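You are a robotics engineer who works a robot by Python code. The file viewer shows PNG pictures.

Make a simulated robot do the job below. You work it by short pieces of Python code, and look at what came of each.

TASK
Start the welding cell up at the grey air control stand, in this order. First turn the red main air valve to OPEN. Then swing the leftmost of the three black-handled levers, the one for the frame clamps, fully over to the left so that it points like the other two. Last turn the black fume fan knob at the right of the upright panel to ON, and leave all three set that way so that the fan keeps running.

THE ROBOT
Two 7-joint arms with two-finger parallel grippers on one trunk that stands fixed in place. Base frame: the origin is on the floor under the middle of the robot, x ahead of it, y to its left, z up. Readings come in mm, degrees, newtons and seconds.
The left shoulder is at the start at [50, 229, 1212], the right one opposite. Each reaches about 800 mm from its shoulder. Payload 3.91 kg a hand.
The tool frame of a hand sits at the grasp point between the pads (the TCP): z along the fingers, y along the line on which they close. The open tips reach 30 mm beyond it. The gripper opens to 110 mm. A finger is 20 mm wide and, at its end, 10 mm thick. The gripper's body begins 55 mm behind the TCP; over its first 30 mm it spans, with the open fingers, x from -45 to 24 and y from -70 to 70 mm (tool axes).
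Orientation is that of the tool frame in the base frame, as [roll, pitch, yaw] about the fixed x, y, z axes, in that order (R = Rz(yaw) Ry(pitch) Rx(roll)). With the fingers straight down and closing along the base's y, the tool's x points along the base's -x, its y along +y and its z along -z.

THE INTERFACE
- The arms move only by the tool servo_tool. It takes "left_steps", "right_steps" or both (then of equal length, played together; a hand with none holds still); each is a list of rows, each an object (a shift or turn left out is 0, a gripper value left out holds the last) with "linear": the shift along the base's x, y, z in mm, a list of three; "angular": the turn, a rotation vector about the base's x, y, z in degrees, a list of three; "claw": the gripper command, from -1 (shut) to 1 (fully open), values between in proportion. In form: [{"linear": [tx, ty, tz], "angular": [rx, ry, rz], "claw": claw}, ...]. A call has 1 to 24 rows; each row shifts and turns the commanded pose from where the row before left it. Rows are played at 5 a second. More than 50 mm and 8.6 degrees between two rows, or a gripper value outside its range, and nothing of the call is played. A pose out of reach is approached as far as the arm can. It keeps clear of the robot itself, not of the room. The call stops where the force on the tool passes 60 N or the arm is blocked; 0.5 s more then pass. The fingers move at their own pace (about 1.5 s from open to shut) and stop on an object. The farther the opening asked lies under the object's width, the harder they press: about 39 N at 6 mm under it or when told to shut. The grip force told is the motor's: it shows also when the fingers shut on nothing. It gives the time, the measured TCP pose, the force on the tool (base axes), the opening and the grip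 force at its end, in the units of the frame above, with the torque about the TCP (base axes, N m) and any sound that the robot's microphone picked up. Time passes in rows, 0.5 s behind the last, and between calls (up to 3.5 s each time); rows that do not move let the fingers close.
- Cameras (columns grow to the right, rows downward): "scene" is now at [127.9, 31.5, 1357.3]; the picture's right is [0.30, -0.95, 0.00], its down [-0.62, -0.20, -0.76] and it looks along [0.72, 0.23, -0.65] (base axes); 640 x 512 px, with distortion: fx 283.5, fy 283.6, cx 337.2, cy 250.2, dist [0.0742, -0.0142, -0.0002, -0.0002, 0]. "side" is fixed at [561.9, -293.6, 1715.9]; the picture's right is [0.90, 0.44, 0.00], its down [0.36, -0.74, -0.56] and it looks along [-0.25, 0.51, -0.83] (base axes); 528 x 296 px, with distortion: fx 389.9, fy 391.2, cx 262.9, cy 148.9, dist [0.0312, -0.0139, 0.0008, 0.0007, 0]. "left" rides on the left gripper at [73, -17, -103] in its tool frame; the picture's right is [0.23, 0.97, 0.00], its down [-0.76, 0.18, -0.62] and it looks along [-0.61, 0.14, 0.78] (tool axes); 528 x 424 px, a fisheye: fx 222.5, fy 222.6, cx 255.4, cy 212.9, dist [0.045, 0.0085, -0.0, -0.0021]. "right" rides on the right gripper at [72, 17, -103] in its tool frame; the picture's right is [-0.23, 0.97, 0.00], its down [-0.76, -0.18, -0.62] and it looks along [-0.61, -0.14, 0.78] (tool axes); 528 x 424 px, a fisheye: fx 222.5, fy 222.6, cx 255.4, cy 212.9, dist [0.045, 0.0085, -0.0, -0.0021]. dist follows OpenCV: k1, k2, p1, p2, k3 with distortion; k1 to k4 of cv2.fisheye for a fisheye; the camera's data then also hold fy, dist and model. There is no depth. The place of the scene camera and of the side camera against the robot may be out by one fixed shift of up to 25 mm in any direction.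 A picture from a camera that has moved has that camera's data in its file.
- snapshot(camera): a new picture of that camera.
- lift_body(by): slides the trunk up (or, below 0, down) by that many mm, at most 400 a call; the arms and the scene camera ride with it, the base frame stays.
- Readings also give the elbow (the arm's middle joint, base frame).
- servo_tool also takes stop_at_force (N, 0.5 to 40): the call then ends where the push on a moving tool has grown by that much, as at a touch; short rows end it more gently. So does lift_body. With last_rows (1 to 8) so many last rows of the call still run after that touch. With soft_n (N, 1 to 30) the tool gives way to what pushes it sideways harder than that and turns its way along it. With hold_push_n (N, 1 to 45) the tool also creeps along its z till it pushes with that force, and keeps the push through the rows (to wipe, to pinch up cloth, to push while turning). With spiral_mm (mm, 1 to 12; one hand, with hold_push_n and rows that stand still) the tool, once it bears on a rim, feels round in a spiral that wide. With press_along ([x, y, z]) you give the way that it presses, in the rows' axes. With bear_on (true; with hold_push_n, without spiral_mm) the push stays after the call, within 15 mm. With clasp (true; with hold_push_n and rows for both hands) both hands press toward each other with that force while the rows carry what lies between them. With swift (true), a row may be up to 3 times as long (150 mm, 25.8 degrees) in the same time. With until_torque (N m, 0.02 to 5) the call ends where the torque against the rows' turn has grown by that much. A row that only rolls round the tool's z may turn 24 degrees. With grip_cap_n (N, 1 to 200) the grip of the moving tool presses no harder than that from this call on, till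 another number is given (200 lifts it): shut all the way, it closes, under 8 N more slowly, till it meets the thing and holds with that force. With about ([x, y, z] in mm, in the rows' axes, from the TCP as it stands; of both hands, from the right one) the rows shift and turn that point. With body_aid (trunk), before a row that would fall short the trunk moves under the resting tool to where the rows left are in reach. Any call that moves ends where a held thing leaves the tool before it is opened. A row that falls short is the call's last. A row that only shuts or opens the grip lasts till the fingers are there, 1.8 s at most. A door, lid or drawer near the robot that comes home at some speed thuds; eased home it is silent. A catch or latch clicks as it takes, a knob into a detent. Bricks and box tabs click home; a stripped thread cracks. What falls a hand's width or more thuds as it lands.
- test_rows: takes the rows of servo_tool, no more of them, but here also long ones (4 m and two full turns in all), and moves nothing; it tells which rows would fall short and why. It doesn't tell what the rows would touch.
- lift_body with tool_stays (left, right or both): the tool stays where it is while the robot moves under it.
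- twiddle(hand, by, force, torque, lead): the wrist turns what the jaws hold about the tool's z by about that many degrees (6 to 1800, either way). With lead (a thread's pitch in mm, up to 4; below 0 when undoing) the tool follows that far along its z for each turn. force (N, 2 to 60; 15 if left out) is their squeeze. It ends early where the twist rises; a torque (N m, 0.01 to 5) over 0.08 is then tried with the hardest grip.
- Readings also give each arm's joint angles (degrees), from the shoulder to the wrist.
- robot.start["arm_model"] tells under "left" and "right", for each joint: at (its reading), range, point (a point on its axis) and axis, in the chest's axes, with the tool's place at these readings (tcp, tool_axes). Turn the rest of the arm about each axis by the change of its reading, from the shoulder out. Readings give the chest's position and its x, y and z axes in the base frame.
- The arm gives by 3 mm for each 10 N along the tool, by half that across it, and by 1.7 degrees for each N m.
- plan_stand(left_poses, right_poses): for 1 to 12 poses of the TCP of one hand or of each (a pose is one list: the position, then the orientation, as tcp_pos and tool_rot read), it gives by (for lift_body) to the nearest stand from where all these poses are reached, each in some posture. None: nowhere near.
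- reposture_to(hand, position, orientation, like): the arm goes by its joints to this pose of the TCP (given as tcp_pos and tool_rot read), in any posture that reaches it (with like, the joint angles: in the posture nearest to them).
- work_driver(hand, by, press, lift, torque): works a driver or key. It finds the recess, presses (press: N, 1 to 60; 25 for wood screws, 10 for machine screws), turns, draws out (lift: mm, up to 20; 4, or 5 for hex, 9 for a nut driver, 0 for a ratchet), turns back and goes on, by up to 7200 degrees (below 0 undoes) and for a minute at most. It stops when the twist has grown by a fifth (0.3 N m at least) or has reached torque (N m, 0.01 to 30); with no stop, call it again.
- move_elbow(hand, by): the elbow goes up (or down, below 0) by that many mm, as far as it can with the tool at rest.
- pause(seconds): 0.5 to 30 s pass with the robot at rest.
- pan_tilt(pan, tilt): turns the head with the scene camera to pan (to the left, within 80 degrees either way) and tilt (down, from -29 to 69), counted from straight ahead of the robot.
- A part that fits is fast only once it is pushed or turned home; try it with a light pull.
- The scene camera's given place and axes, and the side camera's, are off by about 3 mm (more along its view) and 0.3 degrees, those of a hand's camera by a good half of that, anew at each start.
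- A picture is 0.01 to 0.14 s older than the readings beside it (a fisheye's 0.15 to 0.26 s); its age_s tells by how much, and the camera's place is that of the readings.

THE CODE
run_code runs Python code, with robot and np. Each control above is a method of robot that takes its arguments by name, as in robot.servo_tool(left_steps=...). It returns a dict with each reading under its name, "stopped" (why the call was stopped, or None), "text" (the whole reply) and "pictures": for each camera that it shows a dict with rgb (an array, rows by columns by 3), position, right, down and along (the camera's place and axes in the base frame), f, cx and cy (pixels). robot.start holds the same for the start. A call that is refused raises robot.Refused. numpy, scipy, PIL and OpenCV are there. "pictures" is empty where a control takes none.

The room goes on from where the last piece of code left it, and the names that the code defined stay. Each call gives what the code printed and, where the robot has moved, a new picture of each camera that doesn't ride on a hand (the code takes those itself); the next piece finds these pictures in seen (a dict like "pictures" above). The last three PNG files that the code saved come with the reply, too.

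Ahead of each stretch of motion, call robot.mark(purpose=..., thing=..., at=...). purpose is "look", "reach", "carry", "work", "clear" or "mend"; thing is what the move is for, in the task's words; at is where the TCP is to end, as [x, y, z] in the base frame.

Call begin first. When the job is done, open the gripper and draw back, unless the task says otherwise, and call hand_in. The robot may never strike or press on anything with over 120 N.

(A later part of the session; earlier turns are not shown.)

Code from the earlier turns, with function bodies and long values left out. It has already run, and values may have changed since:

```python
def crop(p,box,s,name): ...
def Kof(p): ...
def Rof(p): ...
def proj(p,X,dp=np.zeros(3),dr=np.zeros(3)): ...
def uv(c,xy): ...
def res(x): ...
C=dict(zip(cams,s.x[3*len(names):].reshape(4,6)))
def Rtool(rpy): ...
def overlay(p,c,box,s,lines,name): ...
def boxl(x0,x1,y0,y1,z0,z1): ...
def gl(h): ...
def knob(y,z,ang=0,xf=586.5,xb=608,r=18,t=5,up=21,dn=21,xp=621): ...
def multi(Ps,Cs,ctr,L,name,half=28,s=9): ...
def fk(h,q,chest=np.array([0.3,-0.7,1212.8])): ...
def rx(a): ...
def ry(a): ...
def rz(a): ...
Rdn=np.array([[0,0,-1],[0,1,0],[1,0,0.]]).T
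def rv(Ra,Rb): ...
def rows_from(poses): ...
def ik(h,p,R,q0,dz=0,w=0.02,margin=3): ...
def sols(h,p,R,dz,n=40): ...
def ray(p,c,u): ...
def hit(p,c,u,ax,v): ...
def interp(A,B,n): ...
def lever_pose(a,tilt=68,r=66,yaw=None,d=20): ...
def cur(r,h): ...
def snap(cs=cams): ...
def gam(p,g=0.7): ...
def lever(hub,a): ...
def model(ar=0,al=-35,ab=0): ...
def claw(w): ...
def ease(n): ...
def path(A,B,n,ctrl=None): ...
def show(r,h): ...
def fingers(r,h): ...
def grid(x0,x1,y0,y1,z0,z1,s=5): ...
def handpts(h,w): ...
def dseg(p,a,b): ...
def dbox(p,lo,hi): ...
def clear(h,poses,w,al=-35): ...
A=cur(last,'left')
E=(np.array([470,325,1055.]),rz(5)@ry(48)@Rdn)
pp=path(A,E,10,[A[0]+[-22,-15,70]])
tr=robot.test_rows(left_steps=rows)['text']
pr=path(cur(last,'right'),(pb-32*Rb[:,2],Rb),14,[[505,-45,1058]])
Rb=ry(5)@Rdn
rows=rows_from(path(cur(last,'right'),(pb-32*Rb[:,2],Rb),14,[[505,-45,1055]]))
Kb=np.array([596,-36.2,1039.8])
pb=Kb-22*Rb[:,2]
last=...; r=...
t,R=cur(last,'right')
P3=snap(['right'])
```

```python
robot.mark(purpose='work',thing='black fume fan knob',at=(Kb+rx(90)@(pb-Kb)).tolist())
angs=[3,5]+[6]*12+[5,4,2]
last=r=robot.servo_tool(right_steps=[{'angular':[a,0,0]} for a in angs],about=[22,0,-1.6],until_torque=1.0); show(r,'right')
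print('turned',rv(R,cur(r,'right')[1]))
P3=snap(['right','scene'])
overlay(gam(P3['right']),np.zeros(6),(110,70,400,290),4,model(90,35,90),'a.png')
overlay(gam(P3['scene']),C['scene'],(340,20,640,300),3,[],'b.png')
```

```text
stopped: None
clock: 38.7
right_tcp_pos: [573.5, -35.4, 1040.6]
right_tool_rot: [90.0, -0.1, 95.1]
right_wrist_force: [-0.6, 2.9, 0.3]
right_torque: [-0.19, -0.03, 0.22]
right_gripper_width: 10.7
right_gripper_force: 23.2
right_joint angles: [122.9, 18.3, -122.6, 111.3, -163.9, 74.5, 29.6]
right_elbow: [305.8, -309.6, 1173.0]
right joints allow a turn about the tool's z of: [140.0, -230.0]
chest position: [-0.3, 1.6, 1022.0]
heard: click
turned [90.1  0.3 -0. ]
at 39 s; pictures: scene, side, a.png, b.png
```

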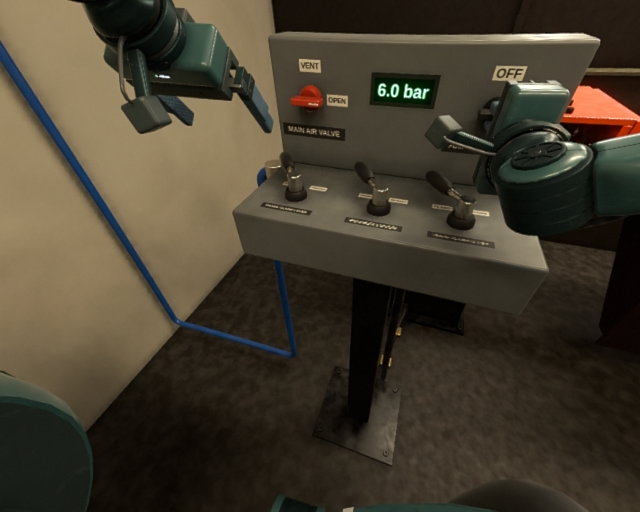

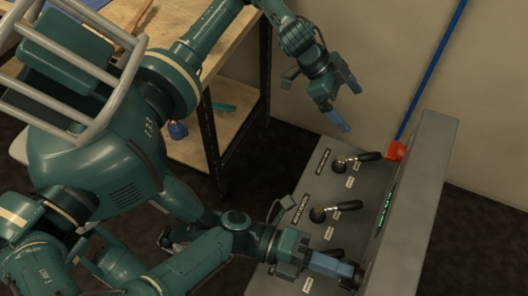

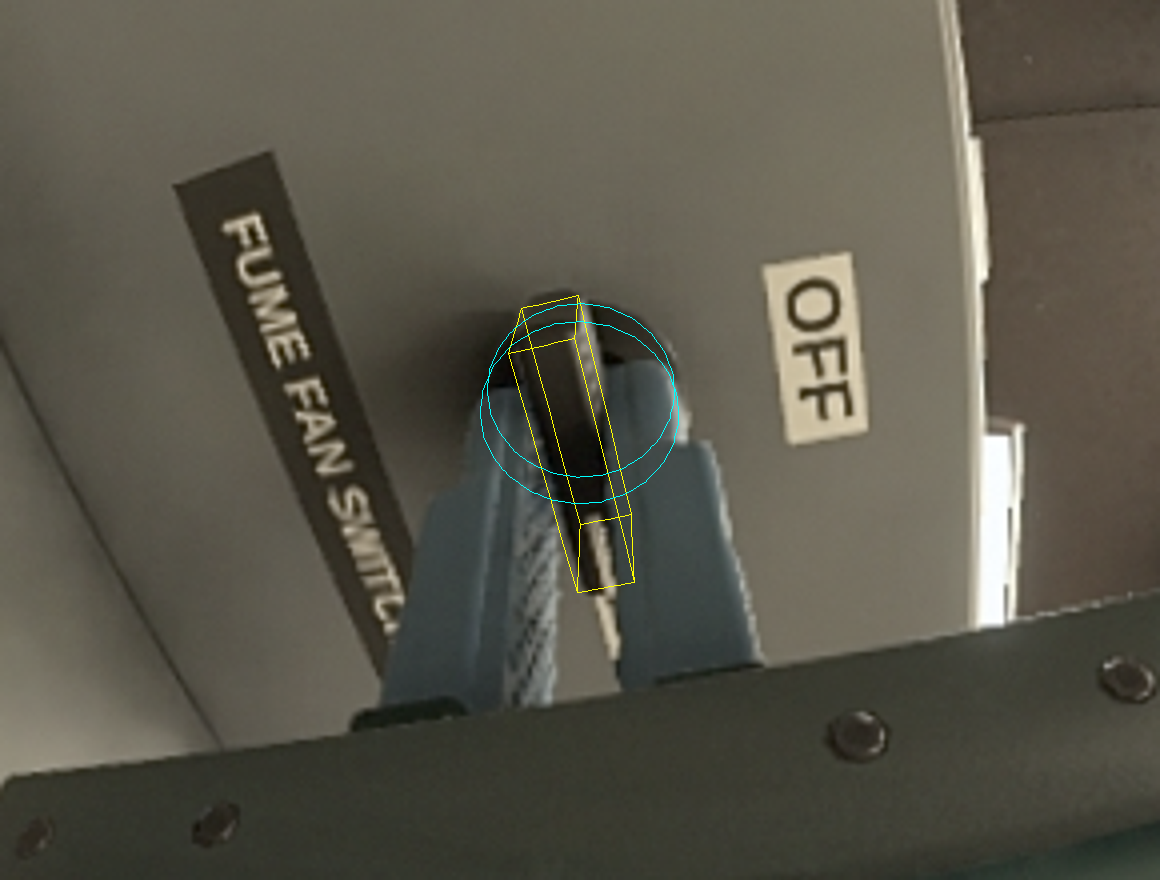

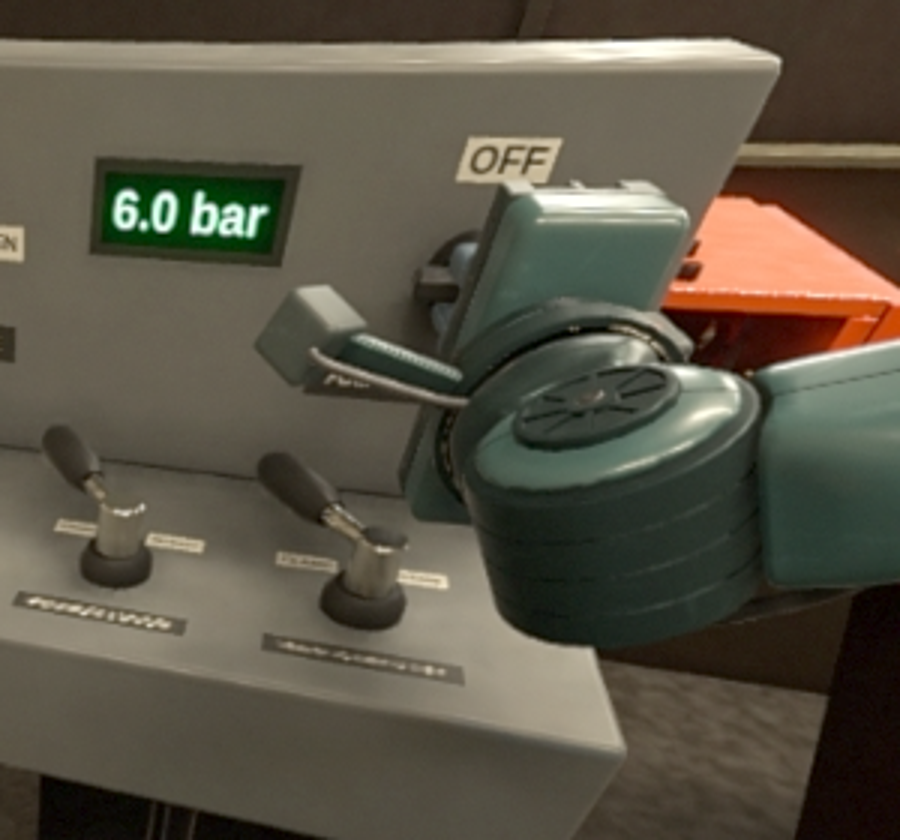

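```python
A=cur(last,'right'); E=(np.array([490,-135,1075.]),ry(15)@A[1])
pp=path(A,E,11,[A[0]+[-45,-3,1],A[0]+[-75,-15,15]])
clear('right',pp[:5],44,35); clear('right',pp[5:],110,35)
print([ (p+30*R[:,2]).round() for p,R in pp[:5]])
rows=[{'claw':claw(44)}]+rows_from(pp)
for x in rows[6:]: x['claw']=1
tr=robot.test_rows(right_steps=rows)['text']; print(tr)
if 'every row' in tr:
    robot.mark(purpose='clear',thing='black fume fan knob',at=E[0].tolist())
    last=r=robot.servo_tool(right_steps=rows); show(r,'right')
    last=r=robot.pause(seconds=2); print(r['text'])
P3=snap()
overlay(gam(P3['scene']),C['scene'],(240,30,600,280),3.5,[],'a.png')
overlay(gam(P3['right']),np.zeros(6),(60,0,420,290),3.5,model(90,35,90),'b.png')
overlay(gam(P3['side']),C['side'],(270,100,470,296),5,model(90,35,90),'c.png')
```

```text
fing {'l1': 264, 'l2': 129, 'l3': 44, 'desk': 85, 'panel': 16, 'red': 249, 'blk': 0}
body {'l1': 243, 'l2': 108, 'l3': 18, 'desk': 62, 'panel': 99, 'red': 252, 'blk': 65}
cam {'l1': 203, 'l2': 104, 'l3': 97, 'desk': 123, 'panel': 146, 'red': 217, 'blk': 123}
fing {'l1': 270, 'l2': 131, 'l3': 25, 'desk': 60, 'panel': 59, 'red': 268, 'blk': 46}
body {'l1': 266, 'l2': 132, 'l3': 51, 'desk': 77, 'panel': 143, 'red': 283, 'blk': 115}
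cam {'l1': 243, 'l2': 146, 'l3': 136, 'desk': 147, 'panel': 193, 'red': 258, 'blk': 165}
[array([ 603.,  -33., 1041.]), array([ 597.,  -33., 1040.]), array([ 585.,  -35., 1041.]), array([ 573.,  -37., 1042.]), array([ 562.,  -42., 1043.])]
every row is in reach
stopped: None
clock: 44.8
right_tcp_pos: [488.3, -138.0, 1076.2]
right_tool_rot: [104.6, -2.0, 94.7]
right_wrist_force: [0.1, 0.7, -0.2]
right_torque: [0.01, 0.0, -0.04]
right_gripper_width: 109.7
right_gripper_force: 0.0
right_joint angles: [140.5, 43.3, -121.3, 131.9, -139.6, 65.9, 13.9]
right_elbow: [210.7, -428.5, 1199.8]
right joints allow a turn about the tool's z of: [210.0, -210.0]
chest position: [-0.5, 1.6, 1022.5]
clock: 47.0
left_tcp_pos: [466.2, 322.3, 1053.4]
left_tool_rot: [-180.0, 41.9, -174.1]
left_wrist_force: [0.1, -0.3, -1.0]
left_mean force: [0.13, 0.11, -0.03]
left_torque: [0.0, 0.01, 0.03]
left_gripper_width: 110.1
left_gripper_force: 0.1
left_joint angles: [-25.8, 113.3, 50.5, 118.2, 86.3, -72.3, 53.8]
left_elbow: [119.3, 508.2, 1139.3]
right_tcp_pos: [488.6, -138.0, 1075.9]
right_tool_rot: [104.6, -2.0, 94.7]
right_wrist_force: [-0.8, 0.2, 0.4]
right_mean force: [0.18, 0.06, -0.05]
right_torque: [-0.01, -0.01, -0.04]
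right_gripper_width: 109.7
right_gripper_force: 0.0
right_joint angles: [140.5, 43.2, -121.2, 131.8, -139.6, 66.0, 14.0]
right_elbow: [210.7, -428.5, 1199.8]
trunk travel left (down, up): [-242.0, 261.0]
chest position: [-0.4, 1.4, 1022.5]
chest axes: [[1.0, 0.0, 0.0], [0.0, 1.0, 0.0], [0.0, 0.0, 1.0]]
head pan, tilt: [17.7, 40.8]
at 48 s; pictures: scene, side, a.png, b.png, c.png
```

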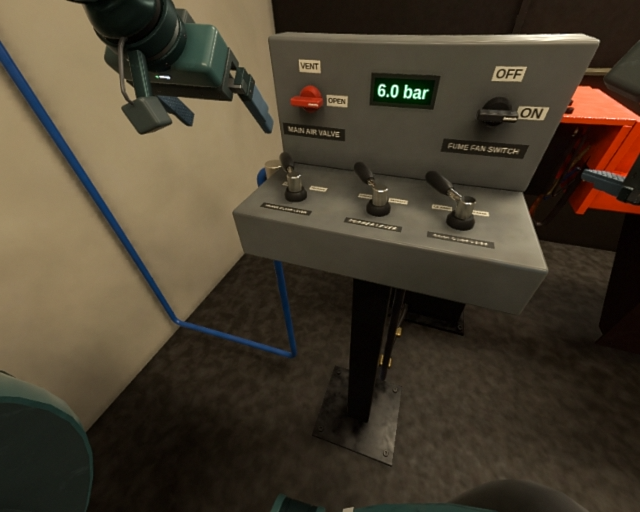

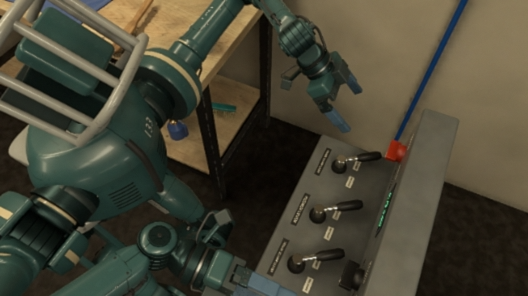

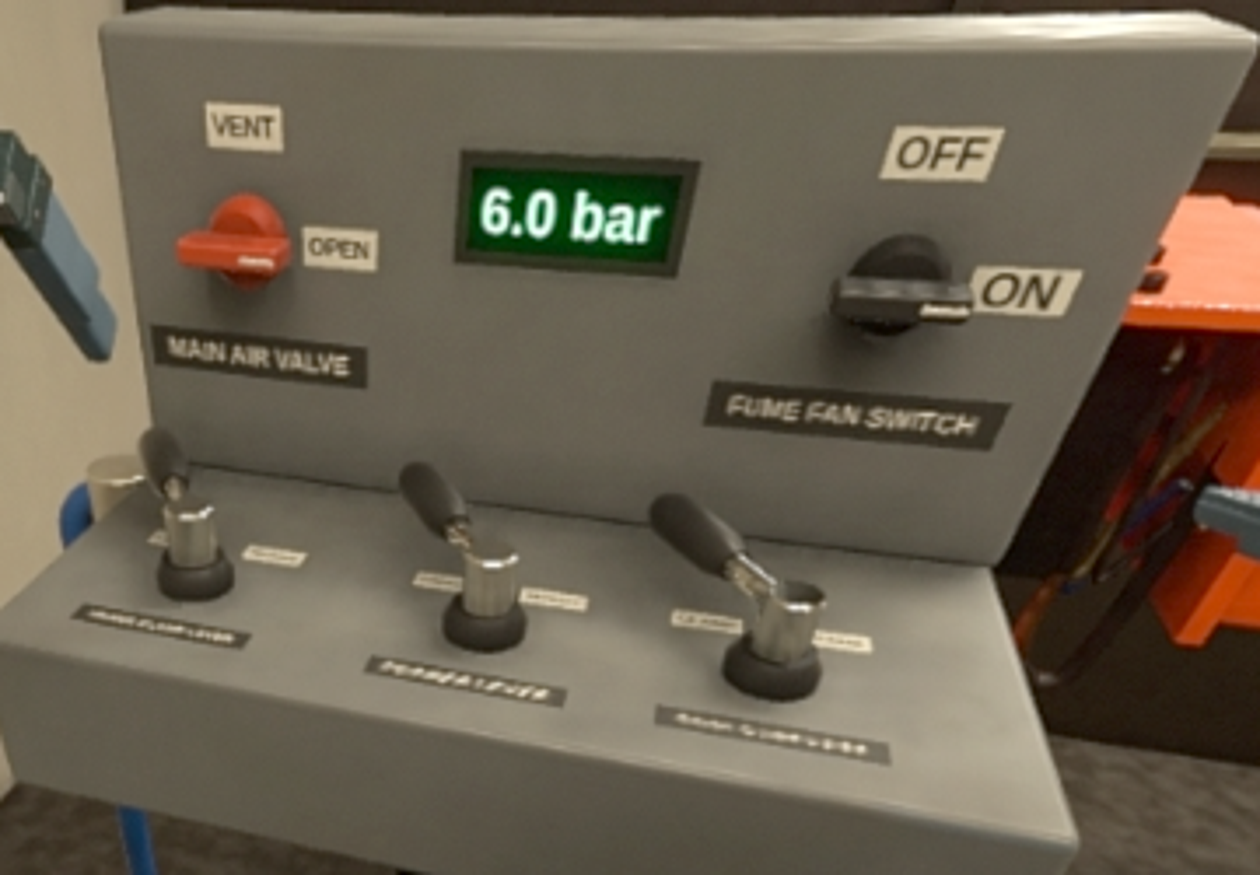

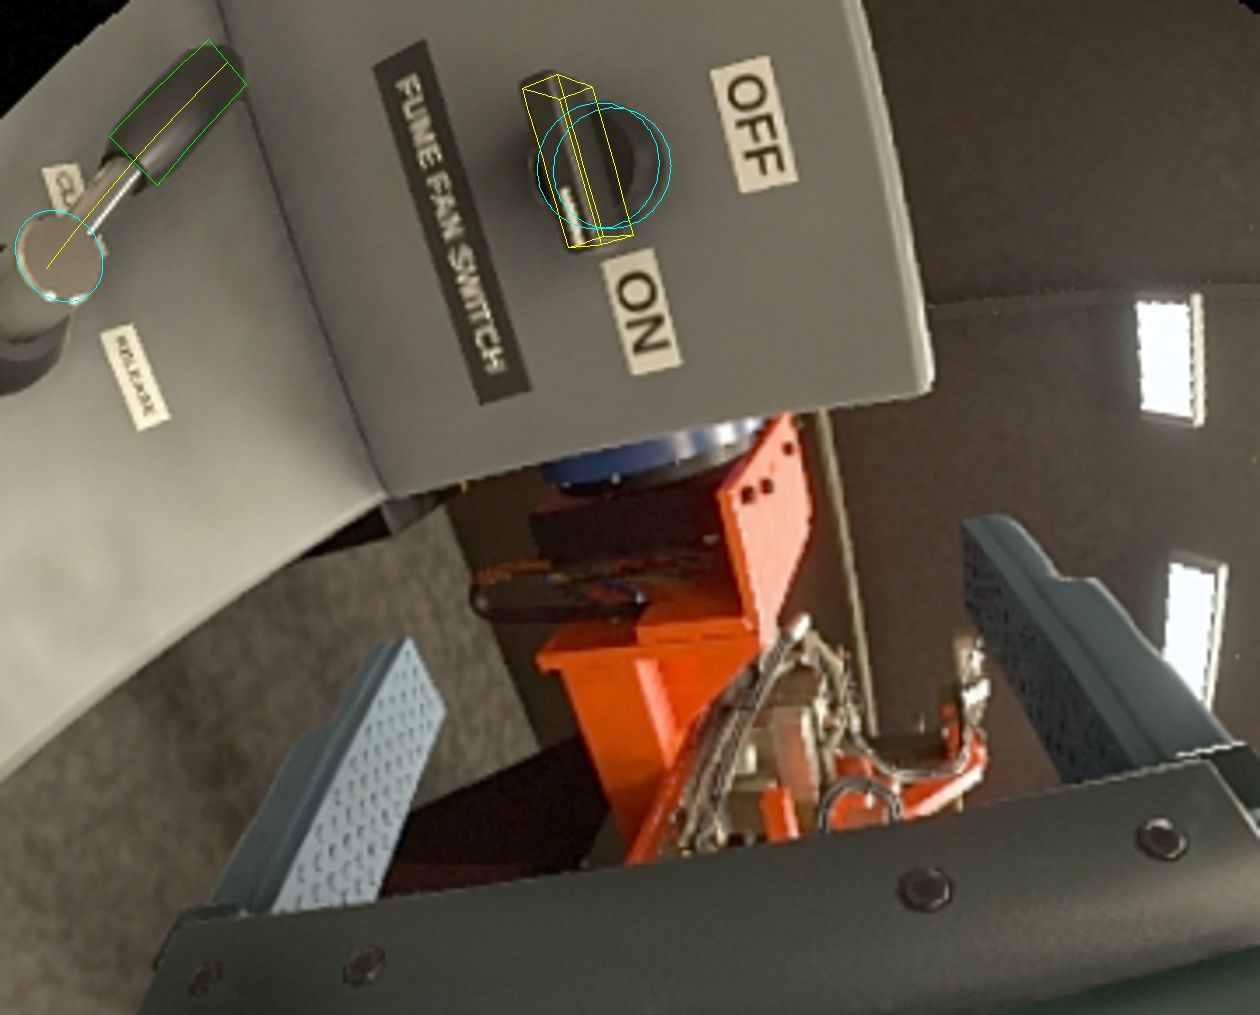

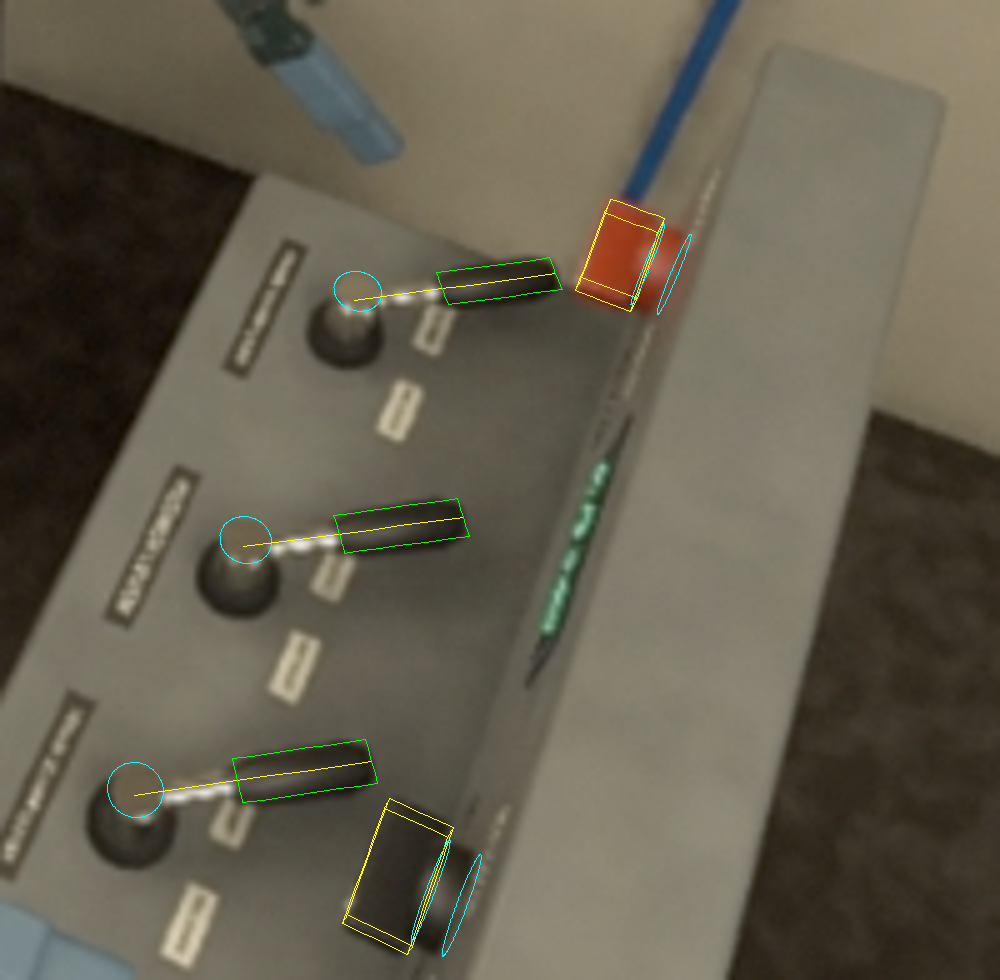

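Request:
hand_in()

```text
Handed in.
```

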